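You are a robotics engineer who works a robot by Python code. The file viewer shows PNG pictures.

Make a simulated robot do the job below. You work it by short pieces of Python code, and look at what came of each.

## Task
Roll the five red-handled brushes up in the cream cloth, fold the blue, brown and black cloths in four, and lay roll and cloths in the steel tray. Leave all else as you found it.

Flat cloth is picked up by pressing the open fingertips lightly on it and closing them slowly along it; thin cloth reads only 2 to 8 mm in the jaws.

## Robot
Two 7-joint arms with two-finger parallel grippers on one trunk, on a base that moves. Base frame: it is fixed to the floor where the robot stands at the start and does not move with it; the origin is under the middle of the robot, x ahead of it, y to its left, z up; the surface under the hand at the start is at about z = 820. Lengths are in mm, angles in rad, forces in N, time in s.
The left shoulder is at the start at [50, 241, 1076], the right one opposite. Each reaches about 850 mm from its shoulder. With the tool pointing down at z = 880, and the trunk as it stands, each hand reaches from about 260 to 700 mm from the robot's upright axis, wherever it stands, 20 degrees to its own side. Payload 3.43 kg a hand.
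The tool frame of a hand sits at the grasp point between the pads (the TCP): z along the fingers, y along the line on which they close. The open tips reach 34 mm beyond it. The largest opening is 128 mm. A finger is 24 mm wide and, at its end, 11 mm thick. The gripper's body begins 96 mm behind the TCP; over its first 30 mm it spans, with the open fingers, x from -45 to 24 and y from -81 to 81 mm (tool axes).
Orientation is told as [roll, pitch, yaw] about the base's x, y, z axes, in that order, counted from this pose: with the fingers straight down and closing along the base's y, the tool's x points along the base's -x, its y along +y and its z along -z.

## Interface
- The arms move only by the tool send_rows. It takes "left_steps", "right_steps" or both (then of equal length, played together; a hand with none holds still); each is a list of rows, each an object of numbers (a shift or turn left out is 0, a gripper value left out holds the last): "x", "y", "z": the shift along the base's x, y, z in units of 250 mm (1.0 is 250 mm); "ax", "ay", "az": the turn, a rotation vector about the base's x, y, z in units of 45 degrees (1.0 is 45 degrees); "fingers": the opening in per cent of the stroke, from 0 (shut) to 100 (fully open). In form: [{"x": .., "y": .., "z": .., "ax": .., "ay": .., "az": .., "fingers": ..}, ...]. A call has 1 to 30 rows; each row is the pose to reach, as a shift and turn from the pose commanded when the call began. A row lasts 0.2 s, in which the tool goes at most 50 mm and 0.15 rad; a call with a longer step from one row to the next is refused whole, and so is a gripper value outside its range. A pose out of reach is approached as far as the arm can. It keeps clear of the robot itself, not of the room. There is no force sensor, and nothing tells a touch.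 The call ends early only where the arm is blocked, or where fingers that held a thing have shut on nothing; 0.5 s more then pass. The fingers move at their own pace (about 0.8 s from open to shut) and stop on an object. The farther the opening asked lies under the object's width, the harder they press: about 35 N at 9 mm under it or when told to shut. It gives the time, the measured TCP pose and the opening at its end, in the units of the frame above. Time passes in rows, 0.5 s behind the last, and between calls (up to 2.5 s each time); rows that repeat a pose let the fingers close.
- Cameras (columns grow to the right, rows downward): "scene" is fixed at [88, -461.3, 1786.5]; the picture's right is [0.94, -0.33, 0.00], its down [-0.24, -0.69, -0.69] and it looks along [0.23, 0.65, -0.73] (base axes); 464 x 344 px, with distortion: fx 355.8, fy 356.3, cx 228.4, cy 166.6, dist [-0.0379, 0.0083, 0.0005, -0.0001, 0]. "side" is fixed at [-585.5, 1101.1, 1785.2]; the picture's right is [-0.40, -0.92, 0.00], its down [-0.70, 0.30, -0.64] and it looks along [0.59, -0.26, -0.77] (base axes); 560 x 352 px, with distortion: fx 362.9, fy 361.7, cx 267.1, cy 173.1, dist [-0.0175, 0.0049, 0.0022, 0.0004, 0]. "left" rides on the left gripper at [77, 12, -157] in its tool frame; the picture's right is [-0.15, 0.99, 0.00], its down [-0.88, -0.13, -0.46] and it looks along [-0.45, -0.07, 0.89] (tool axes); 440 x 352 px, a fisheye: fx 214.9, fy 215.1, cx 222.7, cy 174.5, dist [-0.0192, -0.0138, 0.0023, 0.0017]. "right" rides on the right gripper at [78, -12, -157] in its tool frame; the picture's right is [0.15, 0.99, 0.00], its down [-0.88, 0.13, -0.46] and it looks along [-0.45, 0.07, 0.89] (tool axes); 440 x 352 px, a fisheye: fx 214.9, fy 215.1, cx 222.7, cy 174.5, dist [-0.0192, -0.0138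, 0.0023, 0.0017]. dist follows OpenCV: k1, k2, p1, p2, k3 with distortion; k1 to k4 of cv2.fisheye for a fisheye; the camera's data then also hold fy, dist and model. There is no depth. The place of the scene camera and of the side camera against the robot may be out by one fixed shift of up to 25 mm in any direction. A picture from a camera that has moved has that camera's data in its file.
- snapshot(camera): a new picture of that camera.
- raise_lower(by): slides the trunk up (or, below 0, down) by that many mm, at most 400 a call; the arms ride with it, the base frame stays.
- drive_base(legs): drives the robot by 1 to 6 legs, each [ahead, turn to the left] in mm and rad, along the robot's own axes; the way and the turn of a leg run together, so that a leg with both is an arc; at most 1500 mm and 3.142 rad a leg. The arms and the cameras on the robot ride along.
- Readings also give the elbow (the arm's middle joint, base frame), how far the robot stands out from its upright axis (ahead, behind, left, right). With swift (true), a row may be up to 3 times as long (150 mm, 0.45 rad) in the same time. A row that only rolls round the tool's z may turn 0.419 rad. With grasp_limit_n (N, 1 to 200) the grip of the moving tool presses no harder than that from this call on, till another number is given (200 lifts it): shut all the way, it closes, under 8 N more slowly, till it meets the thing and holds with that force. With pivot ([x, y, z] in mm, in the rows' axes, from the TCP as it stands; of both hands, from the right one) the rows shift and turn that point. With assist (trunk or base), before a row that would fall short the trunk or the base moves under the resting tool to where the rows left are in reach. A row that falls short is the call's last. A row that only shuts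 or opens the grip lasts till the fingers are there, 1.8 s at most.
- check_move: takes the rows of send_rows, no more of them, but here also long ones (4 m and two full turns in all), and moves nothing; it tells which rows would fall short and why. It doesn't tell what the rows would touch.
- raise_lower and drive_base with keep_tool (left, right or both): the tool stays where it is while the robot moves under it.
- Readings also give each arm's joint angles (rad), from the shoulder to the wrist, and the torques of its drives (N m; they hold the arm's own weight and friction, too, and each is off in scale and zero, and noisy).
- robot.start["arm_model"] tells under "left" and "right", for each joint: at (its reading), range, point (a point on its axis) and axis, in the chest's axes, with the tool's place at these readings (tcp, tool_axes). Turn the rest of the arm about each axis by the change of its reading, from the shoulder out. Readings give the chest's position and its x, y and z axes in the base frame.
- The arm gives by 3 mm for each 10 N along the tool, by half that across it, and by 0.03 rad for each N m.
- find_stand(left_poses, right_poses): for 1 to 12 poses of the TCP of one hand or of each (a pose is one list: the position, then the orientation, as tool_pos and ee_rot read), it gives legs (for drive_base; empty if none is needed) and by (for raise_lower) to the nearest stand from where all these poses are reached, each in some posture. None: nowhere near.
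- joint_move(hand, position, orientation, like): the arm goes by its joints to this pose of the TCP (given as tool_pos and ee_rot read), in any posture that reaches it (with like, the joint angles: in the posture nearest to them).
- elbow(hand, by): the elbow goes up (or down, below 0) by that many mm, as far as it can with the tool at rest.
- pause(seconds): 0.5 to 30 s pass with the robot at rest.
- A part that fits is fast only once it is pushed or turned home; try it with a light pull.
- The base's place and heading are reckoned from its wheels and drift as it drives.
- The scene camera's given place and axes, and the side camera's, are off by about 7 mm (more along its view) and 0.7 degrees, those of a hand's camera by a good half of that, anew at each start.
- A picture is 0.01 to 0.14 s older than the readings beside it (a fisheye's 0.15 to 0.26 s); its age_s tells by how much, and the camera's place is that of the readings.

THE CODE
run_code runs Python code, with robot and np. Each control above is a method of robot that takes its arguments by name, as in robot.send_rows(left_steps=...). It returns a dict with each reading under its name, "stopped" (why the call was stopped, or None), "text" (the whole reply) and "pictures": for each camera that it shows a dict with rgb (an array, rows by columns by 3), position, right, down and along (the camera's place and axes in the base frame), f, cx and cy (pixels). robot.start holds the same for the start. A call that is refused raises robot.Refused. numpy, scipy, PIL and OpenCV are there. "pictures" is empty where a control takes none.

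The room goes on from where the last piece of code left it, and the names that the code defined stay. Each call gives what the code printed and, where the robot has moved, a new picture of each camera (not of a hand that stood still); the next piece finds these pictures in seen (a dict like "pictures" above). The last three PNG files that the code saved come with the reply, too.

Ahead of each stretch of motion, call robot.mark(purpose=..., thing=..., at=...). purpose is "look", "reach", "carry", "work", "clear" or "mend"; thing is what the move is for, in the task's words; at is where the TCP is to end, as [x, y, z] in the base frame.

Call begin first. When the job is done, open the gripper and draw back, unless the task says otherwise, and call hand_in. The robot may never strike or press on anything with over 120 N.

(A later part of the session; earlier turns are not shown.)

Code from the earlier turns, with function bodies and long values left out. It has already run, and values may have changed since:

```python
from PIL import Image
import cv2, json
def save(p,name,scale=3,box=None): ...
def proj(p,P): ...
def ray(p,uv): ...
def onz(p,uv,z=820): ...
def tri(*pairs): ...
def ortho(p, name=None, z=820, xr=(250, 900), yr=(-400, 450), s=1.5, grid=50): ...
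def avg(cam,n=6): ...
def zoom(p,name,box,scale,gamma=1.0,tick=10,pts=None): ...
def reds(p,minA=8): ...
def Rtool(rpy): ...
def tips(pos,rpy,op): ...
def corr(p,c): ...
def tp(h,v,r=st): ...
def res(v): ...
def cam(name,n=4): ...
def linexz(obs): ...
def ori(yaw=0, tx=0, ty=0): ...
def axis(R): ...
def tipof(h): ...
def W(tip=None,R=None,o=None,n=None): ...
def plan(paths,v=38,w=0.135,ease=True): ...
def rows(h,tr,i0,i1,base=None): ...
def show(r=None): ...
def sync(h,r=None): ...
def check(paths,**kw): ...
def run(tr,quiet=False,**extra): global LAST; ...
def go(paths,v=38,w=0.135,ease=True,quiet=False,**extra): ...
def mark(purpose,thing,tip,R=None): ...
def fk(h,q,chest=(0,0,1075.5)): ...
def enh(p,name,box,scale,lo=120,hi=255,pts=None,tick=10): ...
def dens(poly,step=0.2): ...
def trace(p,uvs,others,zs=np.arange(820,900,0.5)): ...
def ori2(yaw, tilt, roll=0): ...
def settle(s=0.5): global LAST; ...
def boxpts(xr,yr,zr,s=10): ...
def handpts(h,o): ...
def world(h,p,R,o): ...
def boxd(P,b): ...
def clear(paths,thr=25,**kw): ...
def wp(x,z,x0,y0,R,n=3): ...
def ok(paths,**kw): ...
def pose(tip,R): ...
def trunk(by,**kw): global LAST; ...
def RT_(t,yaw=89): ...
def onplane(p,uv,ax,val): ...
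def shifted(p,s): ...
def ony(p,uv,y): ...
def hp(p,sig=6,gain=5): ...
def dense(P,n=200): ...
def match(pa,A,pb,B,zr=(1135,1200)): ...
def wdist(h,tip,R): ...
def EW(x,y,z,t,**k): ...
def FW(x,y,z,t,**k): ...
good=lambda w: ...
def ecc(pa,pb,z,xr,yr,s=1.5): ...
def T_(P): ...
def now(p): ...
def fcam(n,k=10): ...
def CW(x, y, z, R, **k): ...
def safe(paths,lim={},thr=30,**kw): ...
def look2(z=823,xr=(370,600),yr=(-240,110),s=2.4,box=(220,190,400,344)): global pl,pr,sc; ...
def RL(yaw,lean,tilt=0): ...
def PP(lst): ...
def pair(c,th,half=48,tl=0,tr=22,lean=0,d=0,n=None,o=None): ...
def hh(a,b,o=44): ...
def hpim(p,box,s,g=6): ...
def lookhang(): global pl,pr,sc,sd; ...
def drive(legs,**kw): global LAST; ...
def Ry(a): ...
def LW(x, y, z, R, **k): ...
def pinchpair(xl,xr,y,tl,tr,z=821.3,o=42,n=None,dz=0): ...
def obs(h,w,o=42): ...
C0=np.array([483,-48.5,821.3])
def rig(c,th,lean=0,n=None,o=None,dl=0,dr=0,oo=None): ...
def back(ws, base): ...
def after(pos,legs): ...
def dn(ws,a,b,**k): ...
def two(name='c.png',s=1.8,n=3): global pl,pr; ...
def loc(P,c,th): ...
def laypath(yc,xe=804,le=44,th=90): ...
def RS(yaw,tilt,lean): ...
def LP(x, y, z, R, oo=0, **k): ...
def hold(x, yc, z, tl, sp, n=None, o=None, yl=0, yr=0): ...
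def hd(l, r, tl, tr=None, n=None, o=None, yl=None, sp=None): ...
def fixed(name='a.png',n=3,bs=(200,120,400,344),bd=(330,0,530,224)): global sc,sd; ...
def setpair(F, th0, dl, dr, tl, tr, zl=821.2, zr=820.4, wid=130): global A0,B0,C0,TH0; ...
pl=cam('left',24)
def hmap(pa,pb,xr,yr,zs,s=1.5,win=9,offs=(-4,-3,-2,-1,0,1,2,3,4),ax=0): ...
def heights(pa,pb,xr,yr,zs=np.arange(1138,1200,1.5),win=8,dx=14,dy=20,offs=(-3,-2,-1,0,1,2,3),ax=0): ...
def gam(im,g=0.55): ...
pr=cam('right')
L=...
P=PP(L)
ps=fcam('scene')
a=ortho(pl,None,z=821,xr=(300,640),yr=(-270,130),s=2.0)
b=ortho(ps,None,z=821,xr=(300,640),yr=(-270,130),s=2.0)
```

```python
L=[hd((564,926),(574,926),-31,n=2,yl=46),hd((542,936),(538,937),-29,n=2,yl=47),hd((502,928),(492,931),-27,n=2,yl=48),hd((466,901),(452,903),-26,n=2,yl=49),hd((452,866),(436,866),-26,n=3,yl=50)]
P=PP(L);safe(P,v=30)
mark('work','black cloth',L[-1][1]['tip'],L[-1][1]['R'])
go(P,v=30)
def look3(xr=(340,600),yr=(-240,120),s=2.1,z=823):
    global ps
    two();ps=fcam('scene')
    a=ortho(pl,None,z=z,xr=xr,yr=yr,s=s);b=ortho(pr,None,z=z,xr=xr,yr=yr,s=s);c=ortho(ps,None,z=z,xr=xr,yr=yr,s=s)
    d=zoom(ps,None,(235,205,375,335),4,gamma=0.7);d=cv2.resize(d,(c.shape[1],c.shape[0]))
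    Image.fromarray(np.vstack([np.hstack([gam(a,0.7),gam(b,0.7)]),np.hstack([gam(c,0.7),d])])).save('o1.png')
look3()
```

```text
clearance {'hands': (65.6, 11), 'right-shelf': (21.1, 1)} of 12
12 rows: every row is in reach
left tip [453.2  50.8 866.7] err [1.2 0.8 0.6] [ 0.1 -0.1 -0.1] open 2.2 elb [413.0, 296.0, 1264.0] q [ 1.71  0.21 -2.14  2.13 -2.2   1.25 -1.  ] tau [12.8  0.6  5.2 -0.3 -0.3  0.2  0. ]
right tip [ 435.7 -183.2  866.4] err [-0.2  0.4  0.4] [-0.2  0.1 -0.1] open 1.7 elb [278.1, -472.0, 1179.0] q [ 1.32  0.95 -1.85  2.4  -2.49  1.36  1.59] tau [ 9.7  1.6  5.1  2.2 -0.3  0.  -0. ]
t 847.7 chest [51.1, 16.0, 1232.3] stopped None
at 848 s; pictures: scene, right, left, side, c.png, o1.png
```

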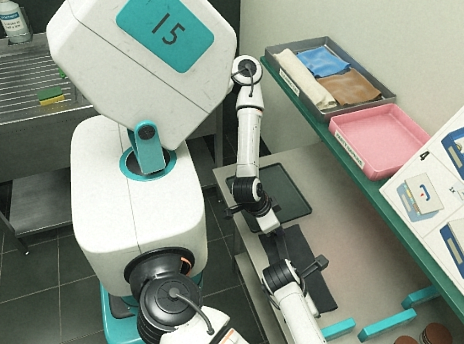

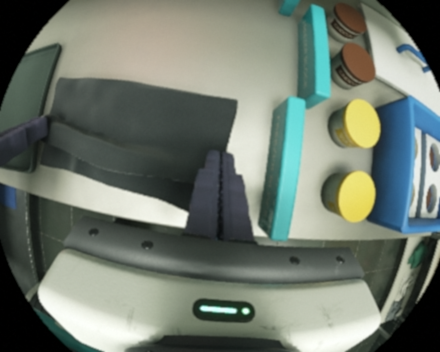

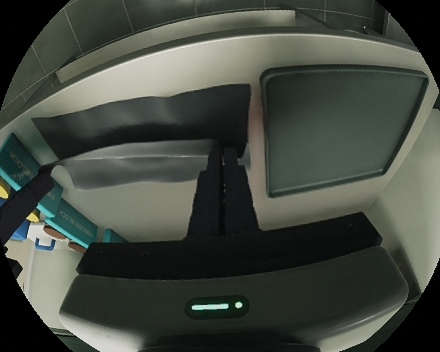

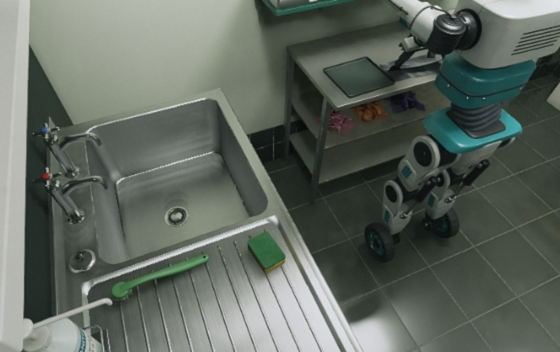

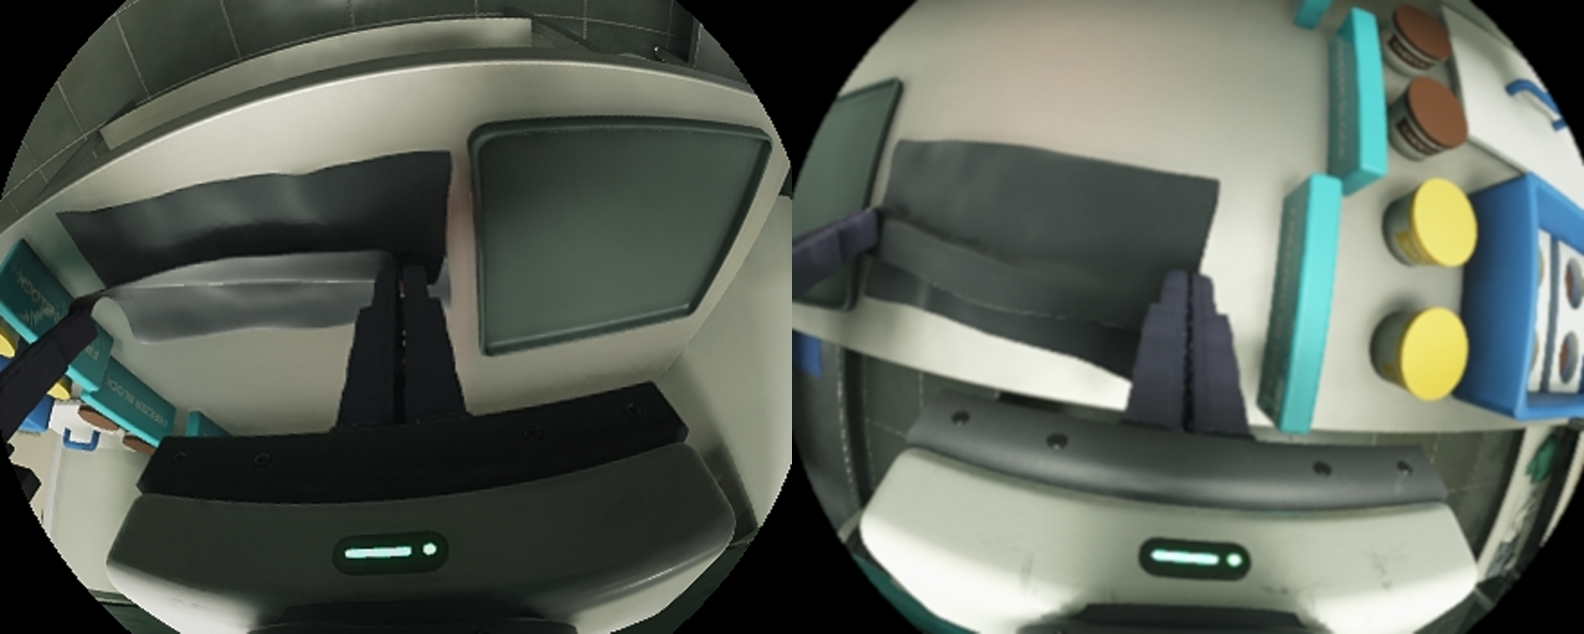

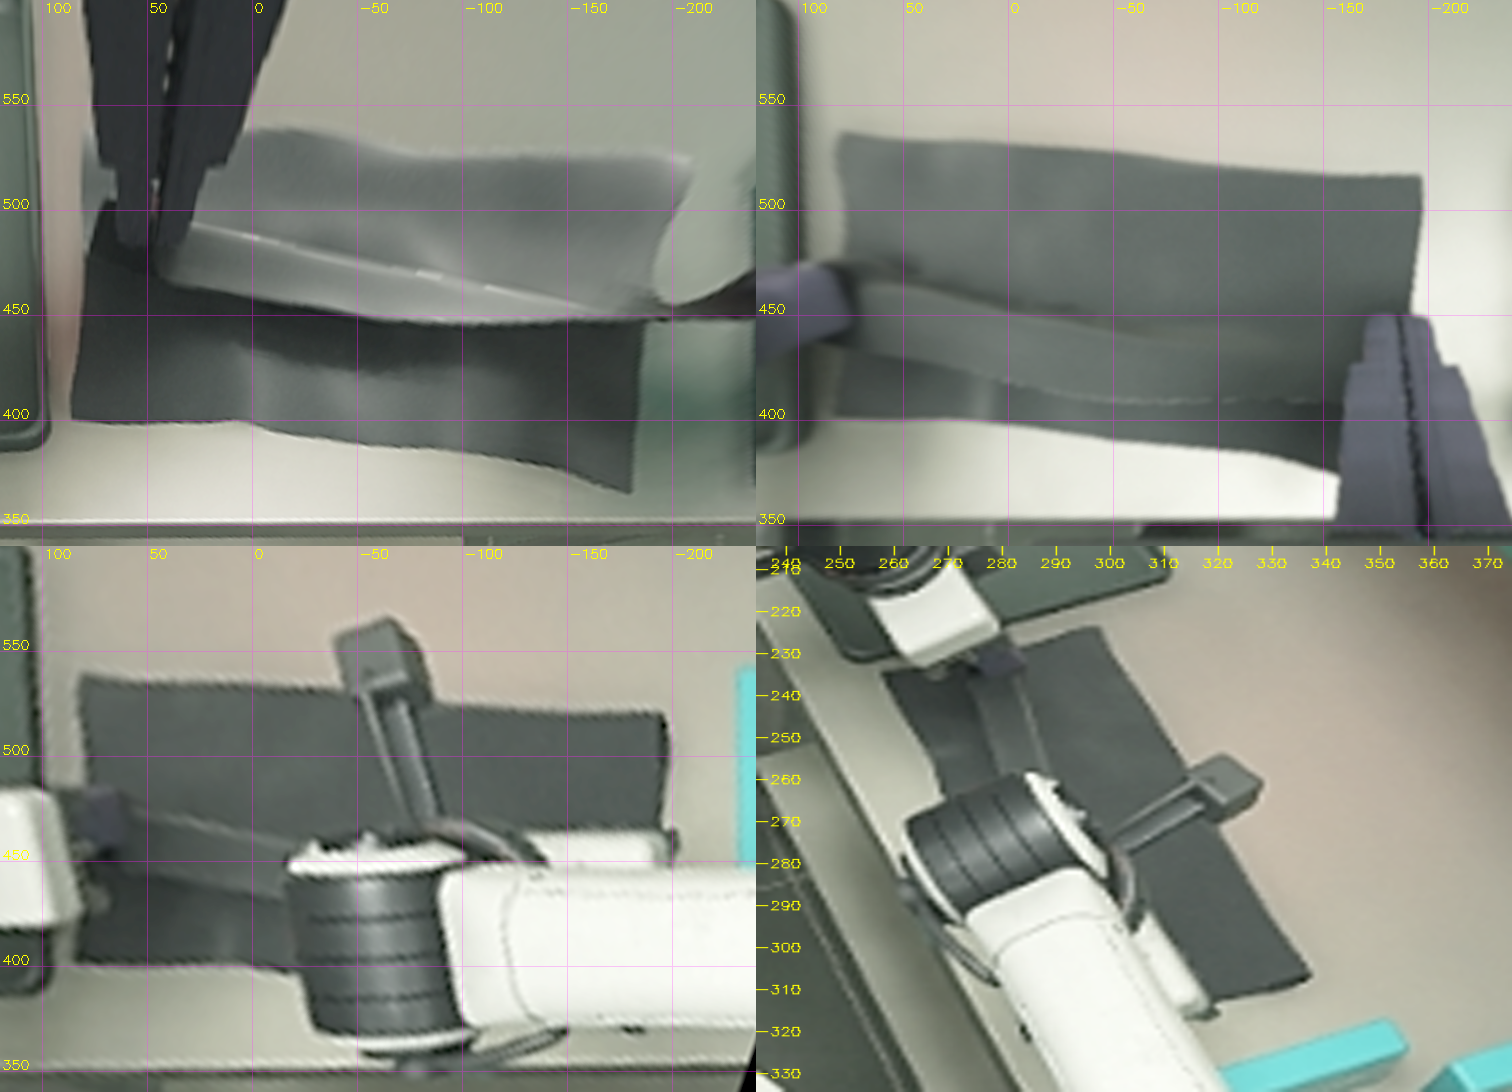

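```python
SP=238.
L=[hd((432,850),(414,850),-26,n=2,yl=52),hd((418,836),(399,836),-26,n=3,yl=54)]
P=PP(L);safe(P,v=30)
mark('work','black cloth',L[-1][1]['tip'],L[-1][1]['R'])
go(P,v=30)
look3(z=825)
```

```text
clearance {'hands': (67.5, 0), 'left-table': (10.7, 4), 'right-table': (10.7, 4)} of 5
5 rows: every row is in reach
left tip [419.3  54.4 836.6] err [1.3 0.4 0.6] [ 0.1 -0.  -0.1] open 2.2 elb [416.0, 283.0, 1236.0] q [ 1.62  0.16 -2.2   2.18 -2.31  1.31 -0.87] tau [11.9 -0.1  5.   0.6 -0.2  0.5  0.1]
right tip [ 399.2 -182.6  836.4] err [0.3 0.7 0.4] [-0.2  0.1 -0.1] open 1.7 elb [269.0, -472.0, 1155.0] q [ 1.2   0.95 -1.91  2.45 -2.68  1.39  1.68] tau [ 8.5  1.5  4.3  2.8 -0.3  0.2 -0. ]
t 849.1 chest [51.1, 16.1, 1232.3] stopped None
at 849 s; pictures: scene, right, left, side, c.png, o1.png
```

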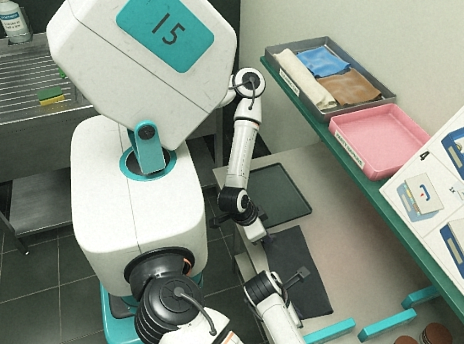

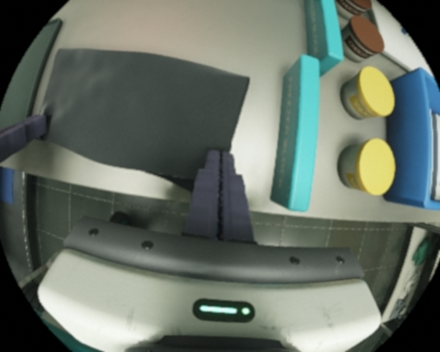

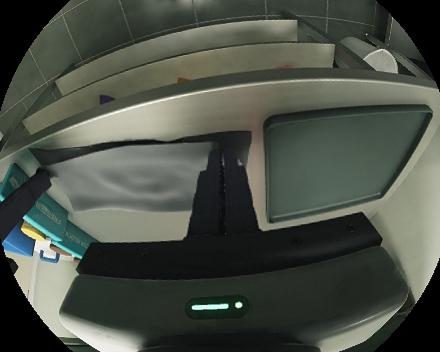

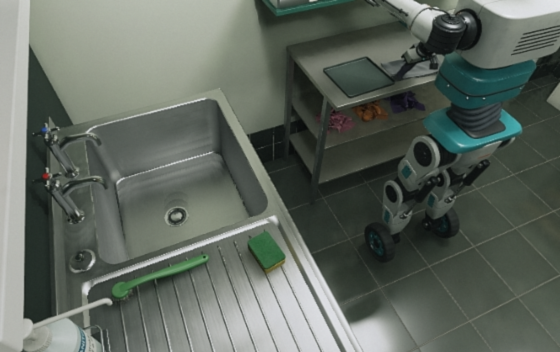

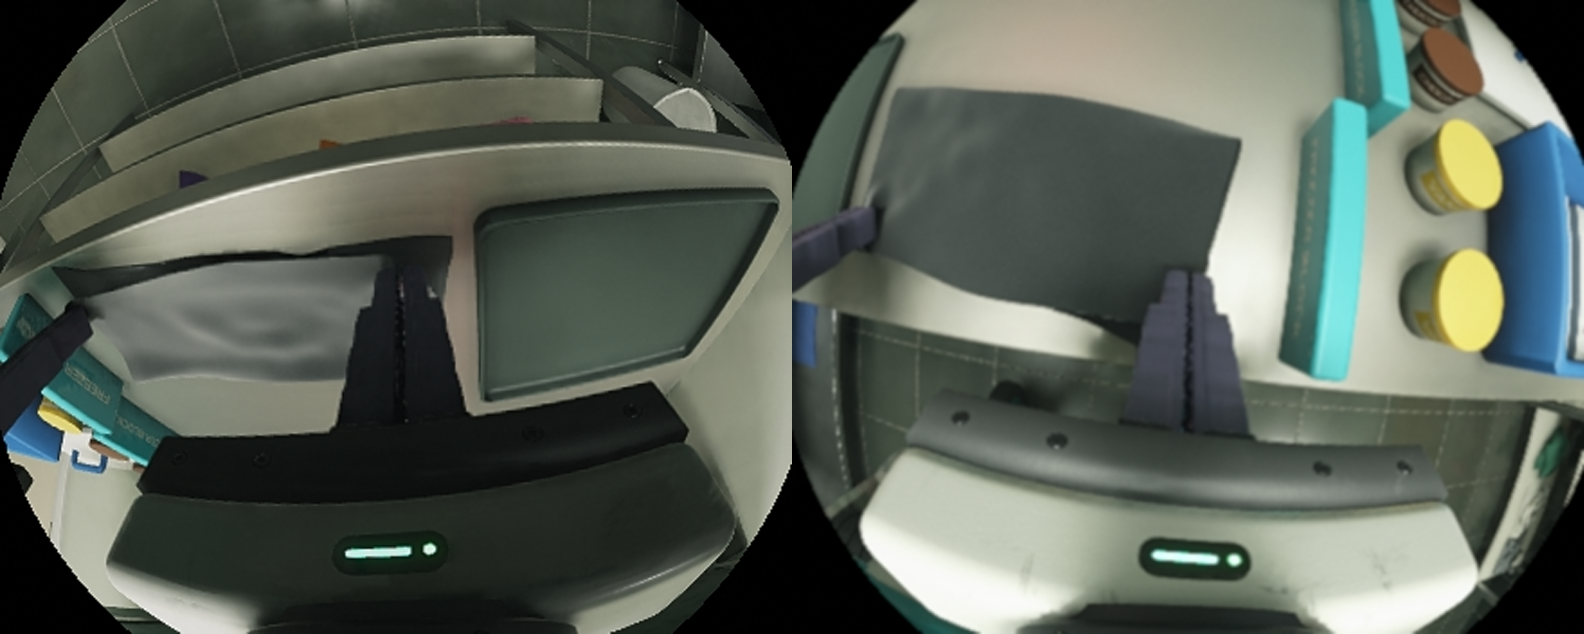

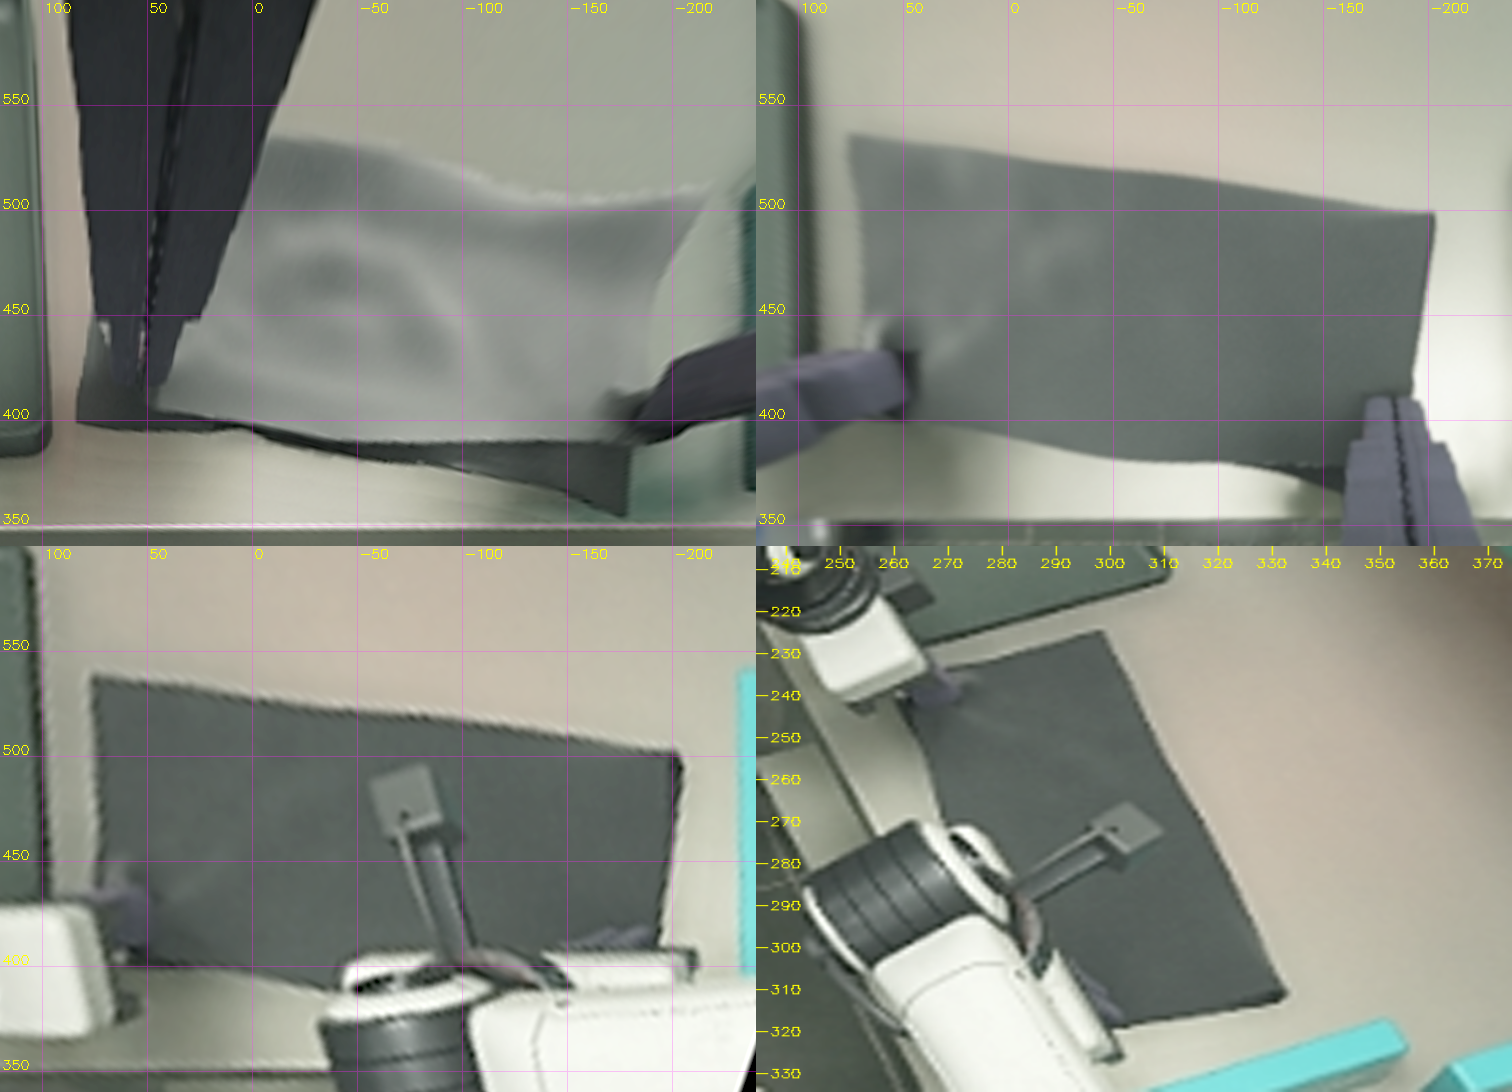

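```python
RLc=ori2(0,-24);RRc=ori2(-180,24)
L=[(W((416,56,835),RLc,n=3),W((387,-180,837),RRc,n=3)),(W((415,57,828.5),RLc,n=2),W((385,-179,828.5),RRc,n=2))]
P=PP(L);safe(P,v=30)
mark('work','black cloth',L[-1][1]['tip'],L[-1][1]['R'])
go(P,v=30)
look3(z=823)
```

```text
clearance {'hands': (68.0, 3), 'left-table': (3.6, 4), 'right-table': (3.6, 4)} of 5
5 rows: every row is in reach
left tip [416.5  57.4 829.4] err [1.5 0.4 0.9] [ 0.1 -0.  -0.2] open 2.2 elb [416.0, 288.0, 1234.0] q [ 1.61  0.18 -2.2   2.16 -2.29  1.28 -0.9 ] tau [11.5 -0.2  4.2  0.4  0.   0.3  0. ]
right tip [ 385.1 -178.9  828.4] err [ 0.   0.1 -0.2] [ 0.1 -0.2 -0. ] open 1.7 elb [272.0, -469.0, 1153.0] q [ 1.2   0.94 -1.94  2.45 -2.67  1.39  1.7 ] tau [ 8.3  2.1  4.2  3.2 -0.2  0.2 -0. ]
t 850.7 chest [51.0, 16.0, 1232.3] stopped None
at 851 s; pictures: scene, right, left, side, c.png, o1.png
```

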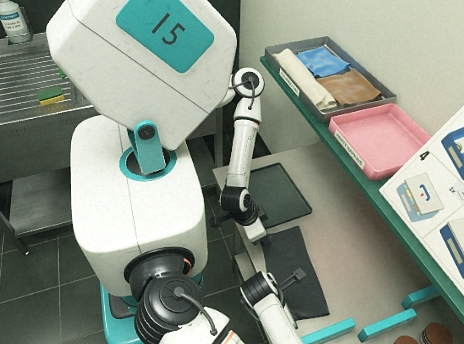

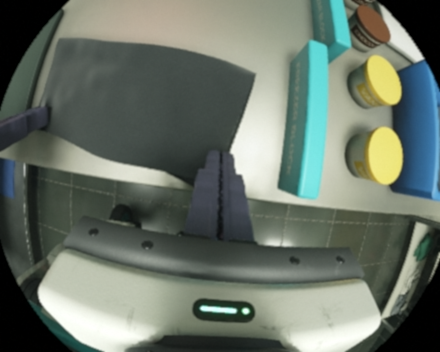

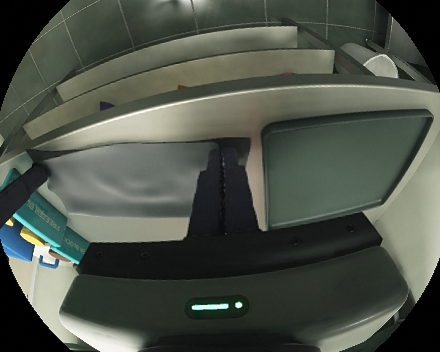

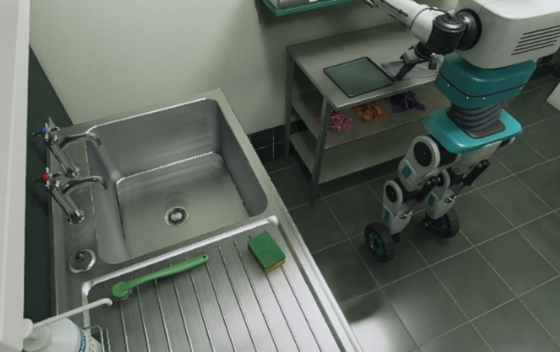

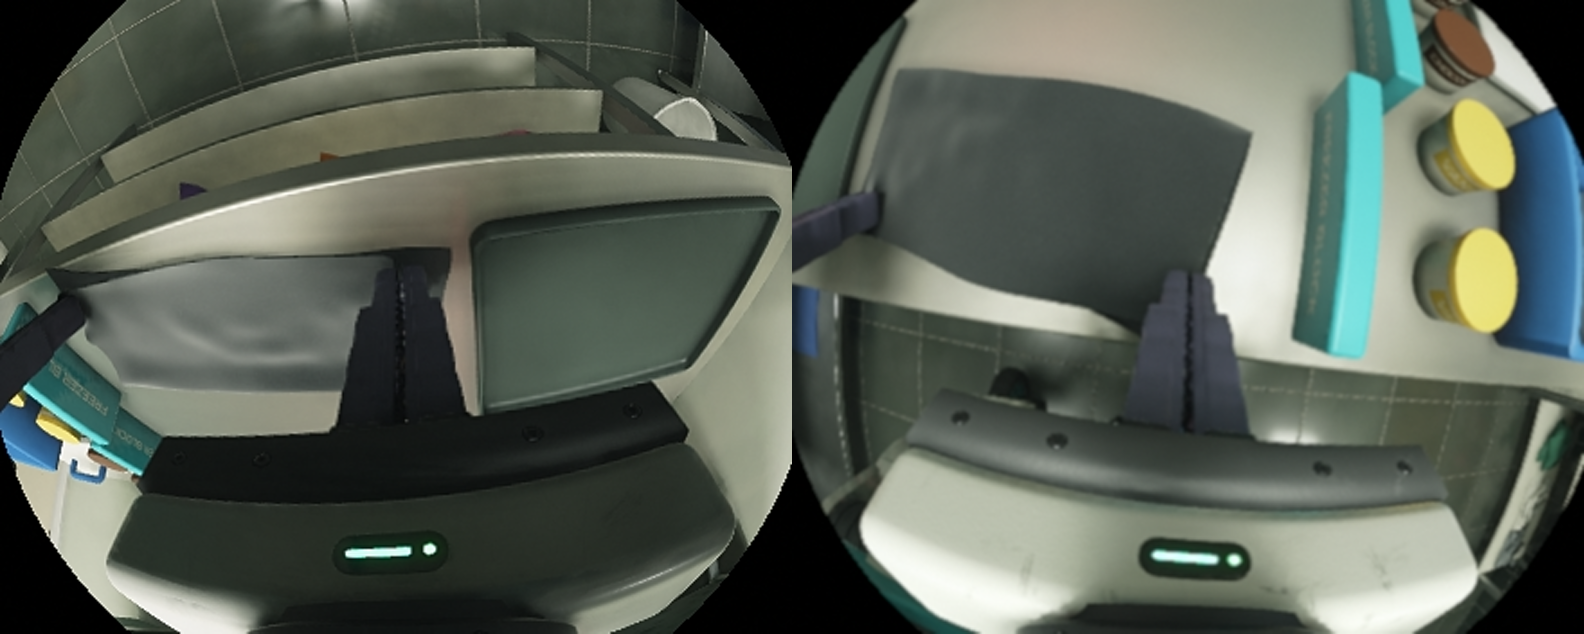

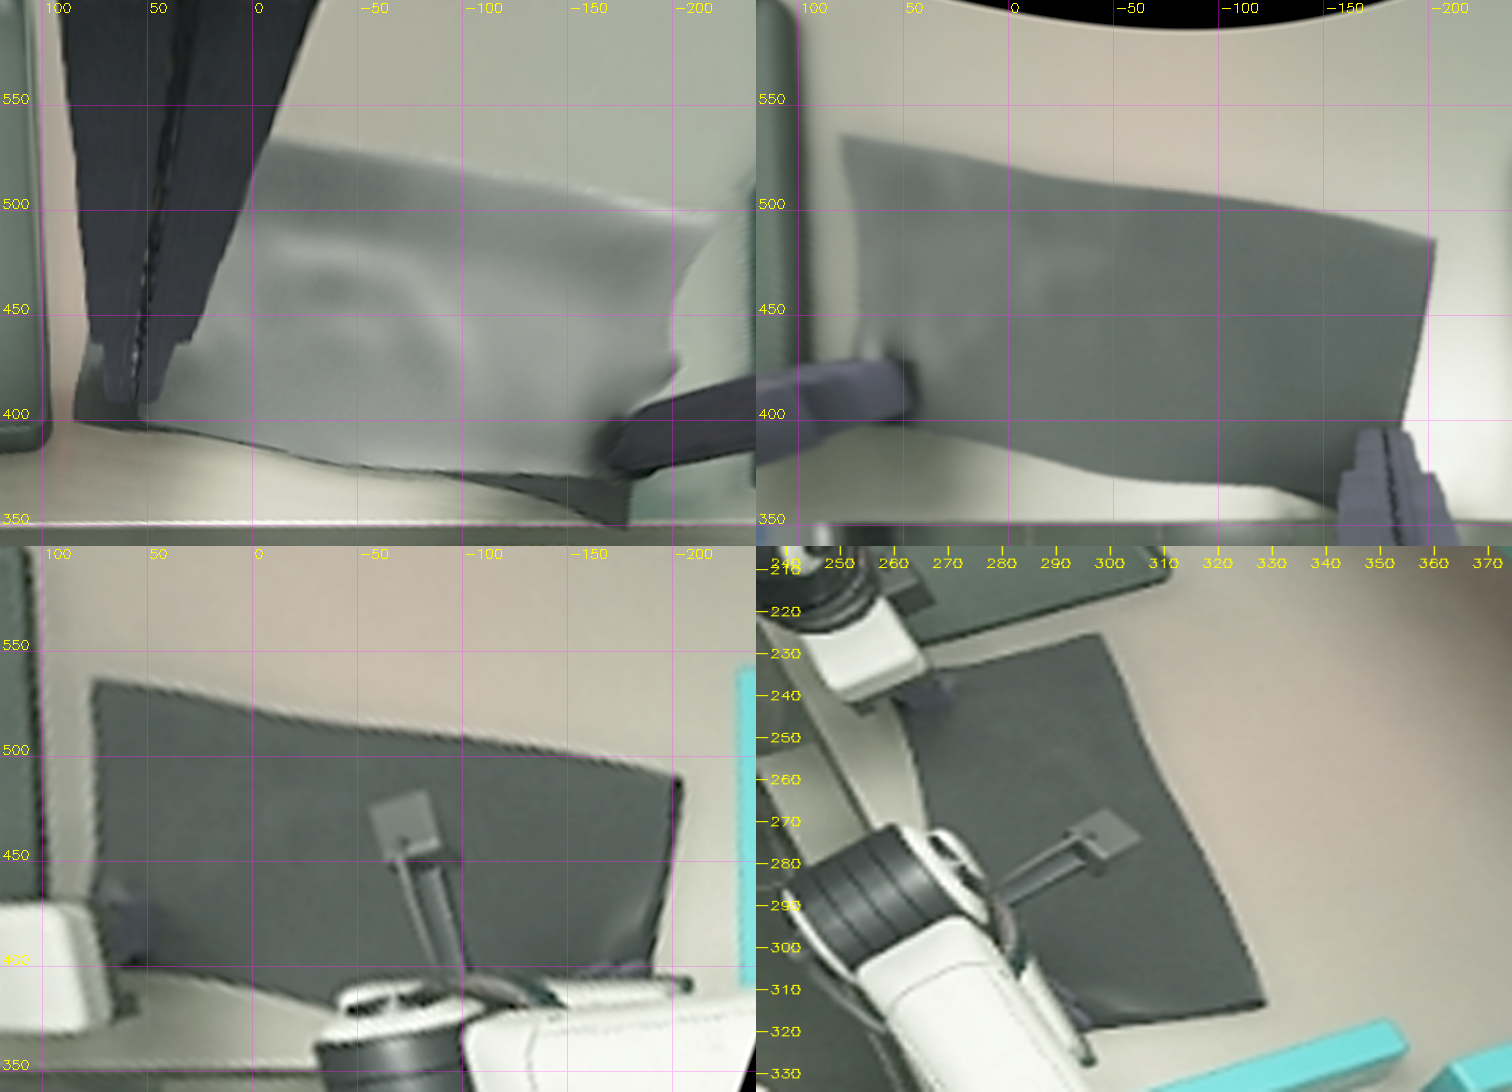

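```python
L=[(W((415,57,828.5),RLc,o=14,n=1),W((385,-179,828.5),RRc,o=14,n=1)),
   (W((414,68,830),RLc,o=16,n=2),W((383,-187,830),RRc,o=16,n=2)),
   (W((420,70,856),RLc,o=22,n=2),W((384,-188,850),RRc,o=22,n=2)),
   (W((462,50,890),ori2(-3,-12),o=42,n=3),W((392,-165,868),ori2(-184,25),o=42,n=3))]
P=PP(L);safe(P,v=30)
mark('clear','black cloth',L[-1][1]['tip'],L[-1][1]['R'])
go(P,v=30)
look3(z=823)
```

```text
clearance {'hands': (65.8, 7), 'left-dtray': (8.1, 3), 'left-table': (3.6, 0), 'right-blk1': (26.0, 4), 'right-table': (3.6, 0)} of 8
Traceback (most recent call last):
  File "code296", line 5, in <module>
    P=PP(L);safe(P,v=30)
            ~~~~^^^^^^^^
  File "code147", line 13, in safe
    assert v>=l,(k,v,i)
           ^^^^
AssertionError: ('left-dtray', 8.1, 3)
at 851 s; pictures: none, as the robot has not moved
```

```python
L=[(W((415,57,828.5),RLc,o=14,n=1),W((385,-179,828.5),RRc,o=14,n=1)),
   (W((414,65,830),RLc,o=15,n=2),W((383,-187,830),RRc,o=15,n=2)),
   (W((420,65,858),RLc,o=18,n=2),W((384,-188,850),RRc,o=18,n=2)),
   (W((462,48,890),ori2(-3,-12),o=42,n=3),W((392,-165,868),ori2(-184,25),o=42,n=3))]
P=PP(L);safe(P,v=30)
mark('clear','black cloth',L[-1][1]['tip'],L[-1][1]['R'])
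go(P,v=30)
look3(z=823)
```

```text
clearance {'hands': (64.4, 7), 'left-dtray': (13.8, 3), 'left-table': (3.6, 0), 'right-blk1': (28.0, 4), 'right-table': (3.6, 0)} of 8
8 rows: every row is in reach
left tip [463.   48.5 890.4] err [1.1 0.5 0.4] [0.  0.1 0.1] open 42.0 elb [406.0, 322.0, 1285.0] q [ 1.78  0.3  -2.04  1.96 -1.77  1.13 -1.45] tau [14.  -0.2  5.8 -0.8 -0.2  0.1  0.1]
right tip [ 392.2 -164.9  868.6] err [0.2 0.1 0.6] [0. 0. 0.] open 41.6 elb [295.0, -453.0, 1162.0] q [ 1.27  0.86 -1.85  2.5  -2.53  1.53  1.79] tau [ 8.6  1.   4.6  2.6 -0.4  0.2  0. ]
t 853.3 chest [51.0, 16.0, 1232.3] stopped None
at 853 s; pictures: scene, right, left, side, c.png, o1.png
```

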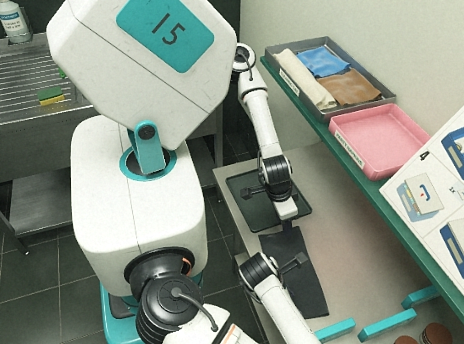

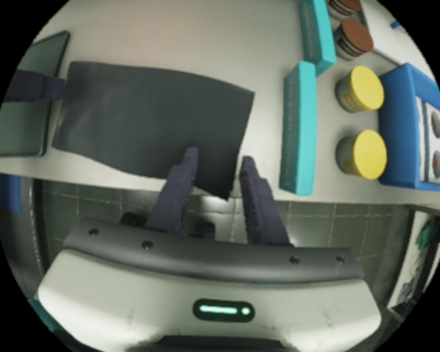

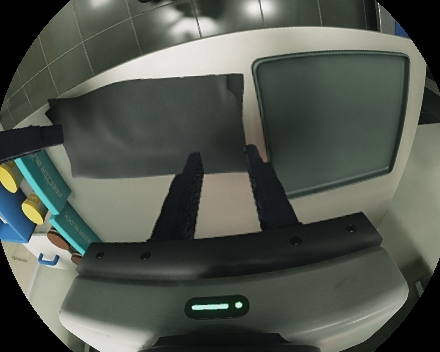

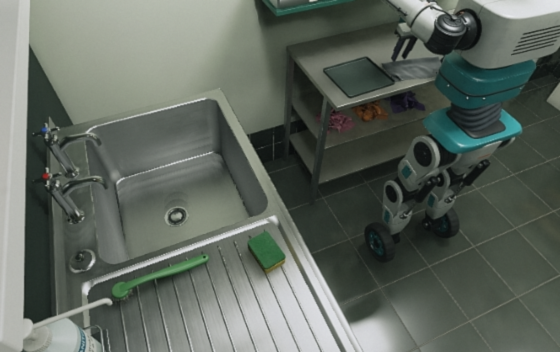

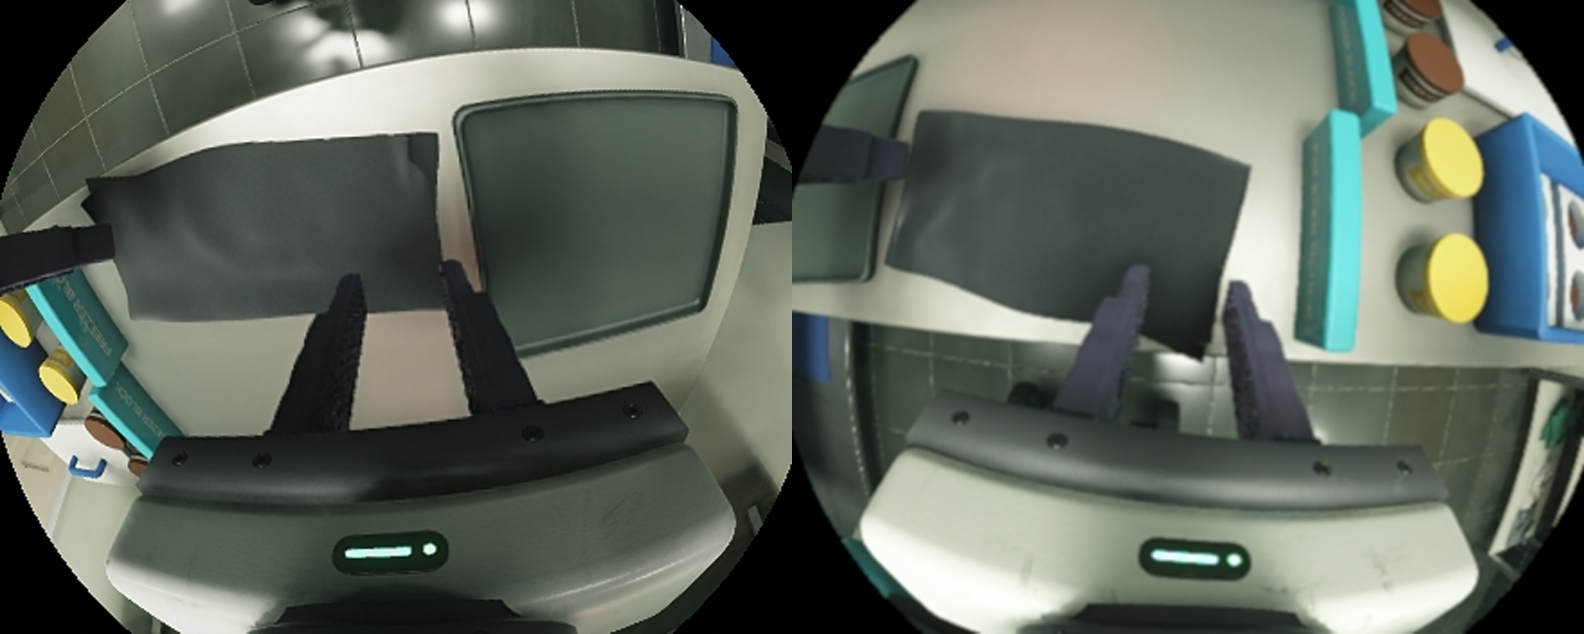

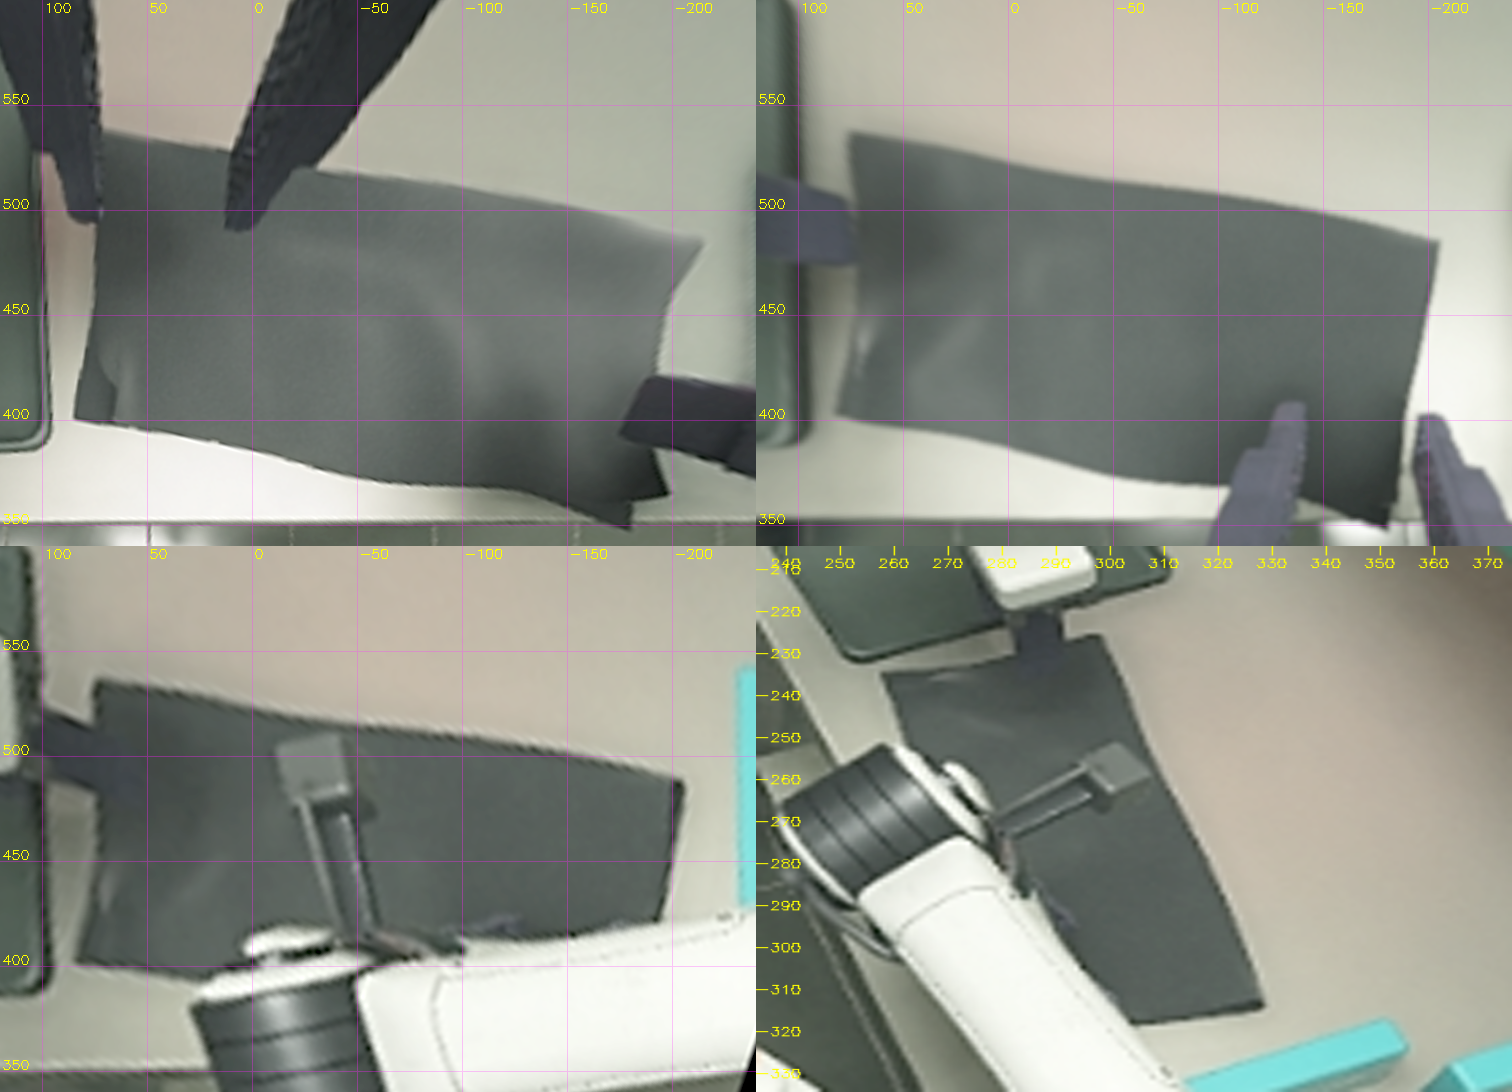

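```python
pl=cam('left',8);pr=cam('right',8)
a=zoom(pl,None,(200,60,260,130),9,gamma=0.5);b=zoom(pl,None,(35,85,95,155),9,gamma=0.5)
c=zoom(pr,None,(40,95,100,165),9,gamma=0.5);d=zoom(pr,None,(195,140,255,210),9,gamma=0.5)
Image.fromarray(np.vstack([np.hstack([a,b]),np.hstack([c,d])])).save('z1.png')
print(tri((pl,(48,111)),(pr,(231,188))))
```

```text
(array([ 363.8, -183.1,  828.2]), [0.3, 0.3])
at 853 s; pictures: z1.png
```

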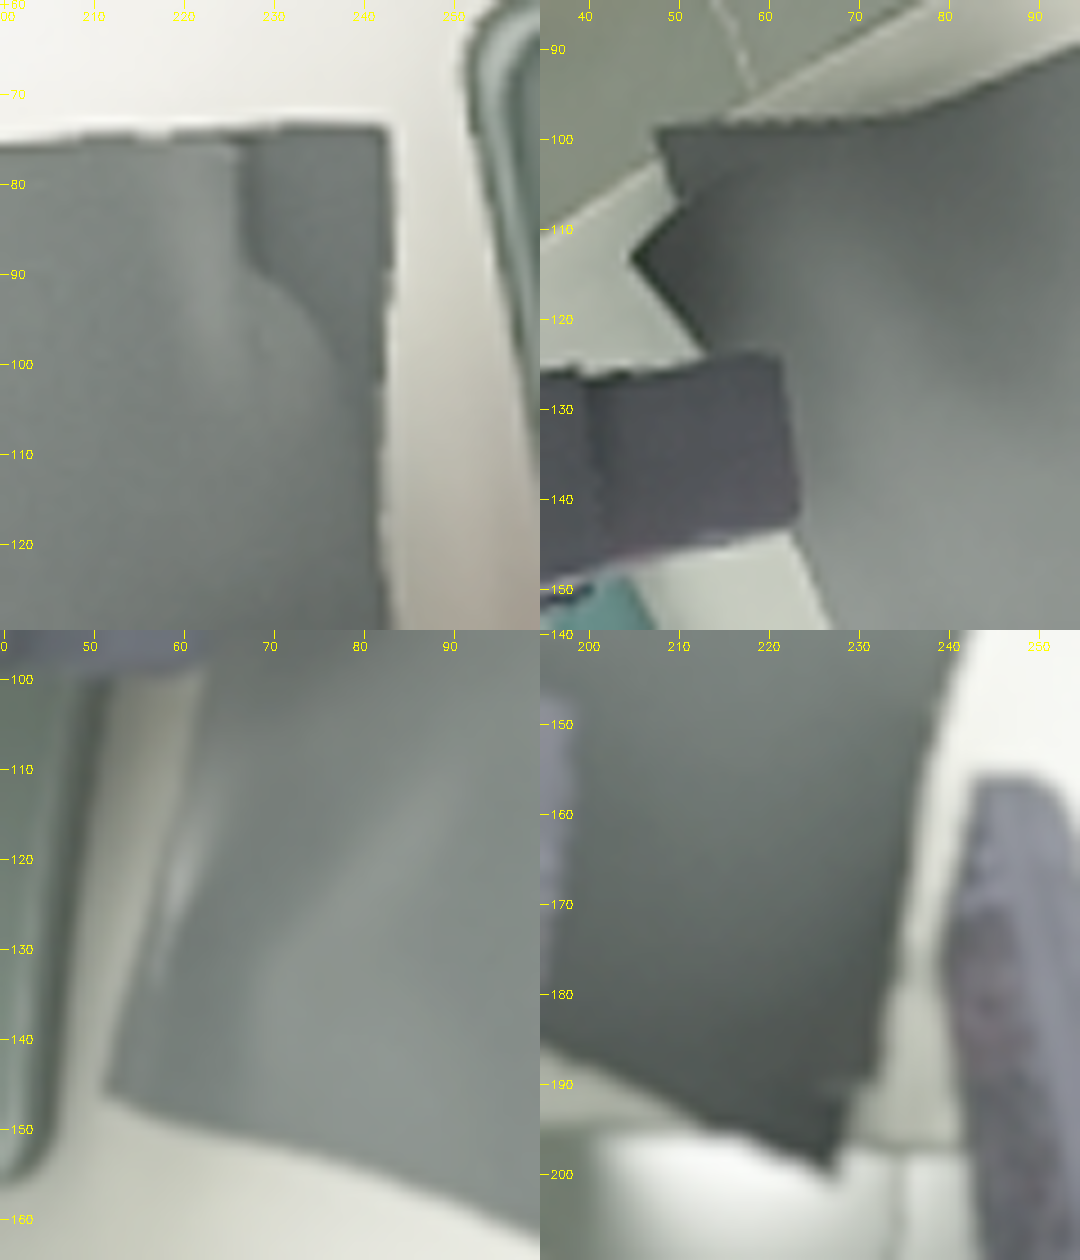

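```python
th=-8.5
setpair((512.2,-67.0,821),th,18,110,11,28.5)
p0=rig(C0,th,o=42);h1=rig(C0+[0,0,22],th,o=42,n=3)
print(C0,[np.round(w['tip'],1) for w in p0],hh(*p0),obs('left',h1[0]),obs('right',h1[1]))
print([wdist(h,w['tip'],w['R']) for h,w in zip(('left','right'),p0)])
m=(W((496,5,868),ori2(th*0.7,7),o=42),W((405,-118,858),ori2(-180+th*0.8,28),o=42))
L=[m,h1];P=PP(L)
clear(P,thr=40,v=30);check(P,v=30);
```

```text
[447.91396888 -57.39238828 821.3       ] [array([494.4, -64.3, 823.5]), array([413.8, -52.3, 826.1])] 26.2 {'shelf': 0, 'pink': 20, 'card': 22} {}
[566.0, 320.0]
clearance {'hands': (20.8, 5), 'left-shelf': (0.0, 6), 'left-pink': (20.4, 6), 'left-card': (22.2, 6), 'left-table': (23.2, 6), 'right-table': (22.4, 6)} of 7
7 rows: every row is in reach
at 853 s; pictures: scene, side
```

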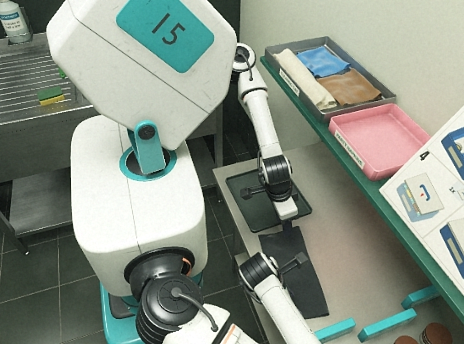

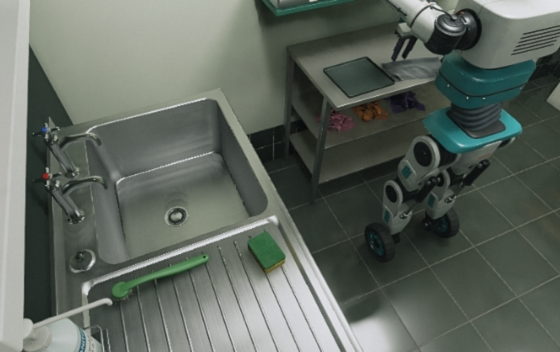

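```python
for tl_,tr_ in [(7,32.5),(5,34.5),(3,36.5),(1,38.5)]:
    setpair((512.2,-67.0,821),th,18,110,tl_,tr_)
    p0=rig(C0,th,o=42);h1=rig(C0+[0,0,22],th,o=42,n=3);h2=rig(C0+[0,62,125],th+4,5,o=0)
    print(tl_,tr_,hh(*p0),[obs('left',h[0]) for h in (p0,h1,h2)],[obs('right',h[1]) for h in (p0,h1,h2)],[wdist(h,w['tip'],w['R']) for h,w in zip(('left','right'),p0)])
print(robot.start['arm_model']['right'].keys() if isinstance(robot.start['arm_model']['right'],dict) else 0)
am=robot.start['arm_model']['right']
for k,v in am.items():
    if k=='joints': print([j['range'] for j in v])
```

```text
7 32.5 27.3 [{'shelf': 23}, {'shelf': 16, 'pink': 35, 'card': 38}, {'shelf': 17, 'pink': 32}] [{'chest': 38}, {'chest': 38}, {'chest': 38}] [550.0, 317.0]
5 34.5 28.0 [{'shelf': 31}, {'shelf': 24, 'pink': 44}, {'shelf': 22, 'pink': 41}] [{'chest': 30}, {'chest': 30}, {'chest': 30}] [542.0, 316.0]
3 36.5 28.0 [{'shelf': 40}, {'shelf': 33}, {'shelf': 28}] [{'chest': 22}, {'chest': 22}, {'chest': 22}] [534.0, 316.0]
1 38.5 28.2 [{}, {'shelf': 43}, {'shelf': 34}] [{'chest': 15}, {'chest': 15}, {'chest': 14}] [526.0, 316.0]
dict_keys(['at', 'range', 'point', 'axis', 'slides', 'tcp', 'tool_axes'])
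at 853 s; pictures: none, as the robot has not moved
```

```python
setpair((512.2,-67.0,821),th,18,110,5,34.5)
p0=rig(C0,th,o=42);h1=rig(C0+[0,0,16],th,o=42,n=3)
m=(W((495,-2,866),ori2(th*0.7,3),o=42),W((408,-112,856),ori2(-180+th*0.8,33),o=42))
L=[m,h1];P=PP(L);safe(P,thr=40,v=30)
mark('reach','black cloth',h1[0]['tip'],h1[0]['R'])
go(P,v=30)
look3(z=824)
```

```text
clearance {'hands': (21.3, 4), 'left-shelf': (25.6, 5), 'left-table': (17.2, 5), 'right-chest': (30.1, 5), 'right-table': (16.4, 5)} of 6
6 rows: every row is in reach
left tip [495.1 -63.6 838.4] err [0.8 0.7 0.2] [ 0.   0.1 -0.2] open 42.0 elb [411.0, 195.0, 1207.0] q [ 1.51 -0.11 -1.93  1.12 -1.38  1.27 -2.07] tau [15.6 -1.2  5.4 -1.   0.2  0.2  0.1]
right tip [413.3 -52.3 843.5] err [0.3 0.1 0.4] [-0.2  0.2 -0.1] open 41.6 elb [381.0, -297.0, 1133.0] q [ 1.26  0.27 -1.98  2.22 -2.59  1.74  2.2 ] tau [10.2 -0.3  4.8  2.5 -0.5  0.4 -0. ]
t 855.0 chest [51.2, 16.0, 1231.6] stopped None
at 855 s; pictures: scene, right, left, side, c.png, o1.png
```

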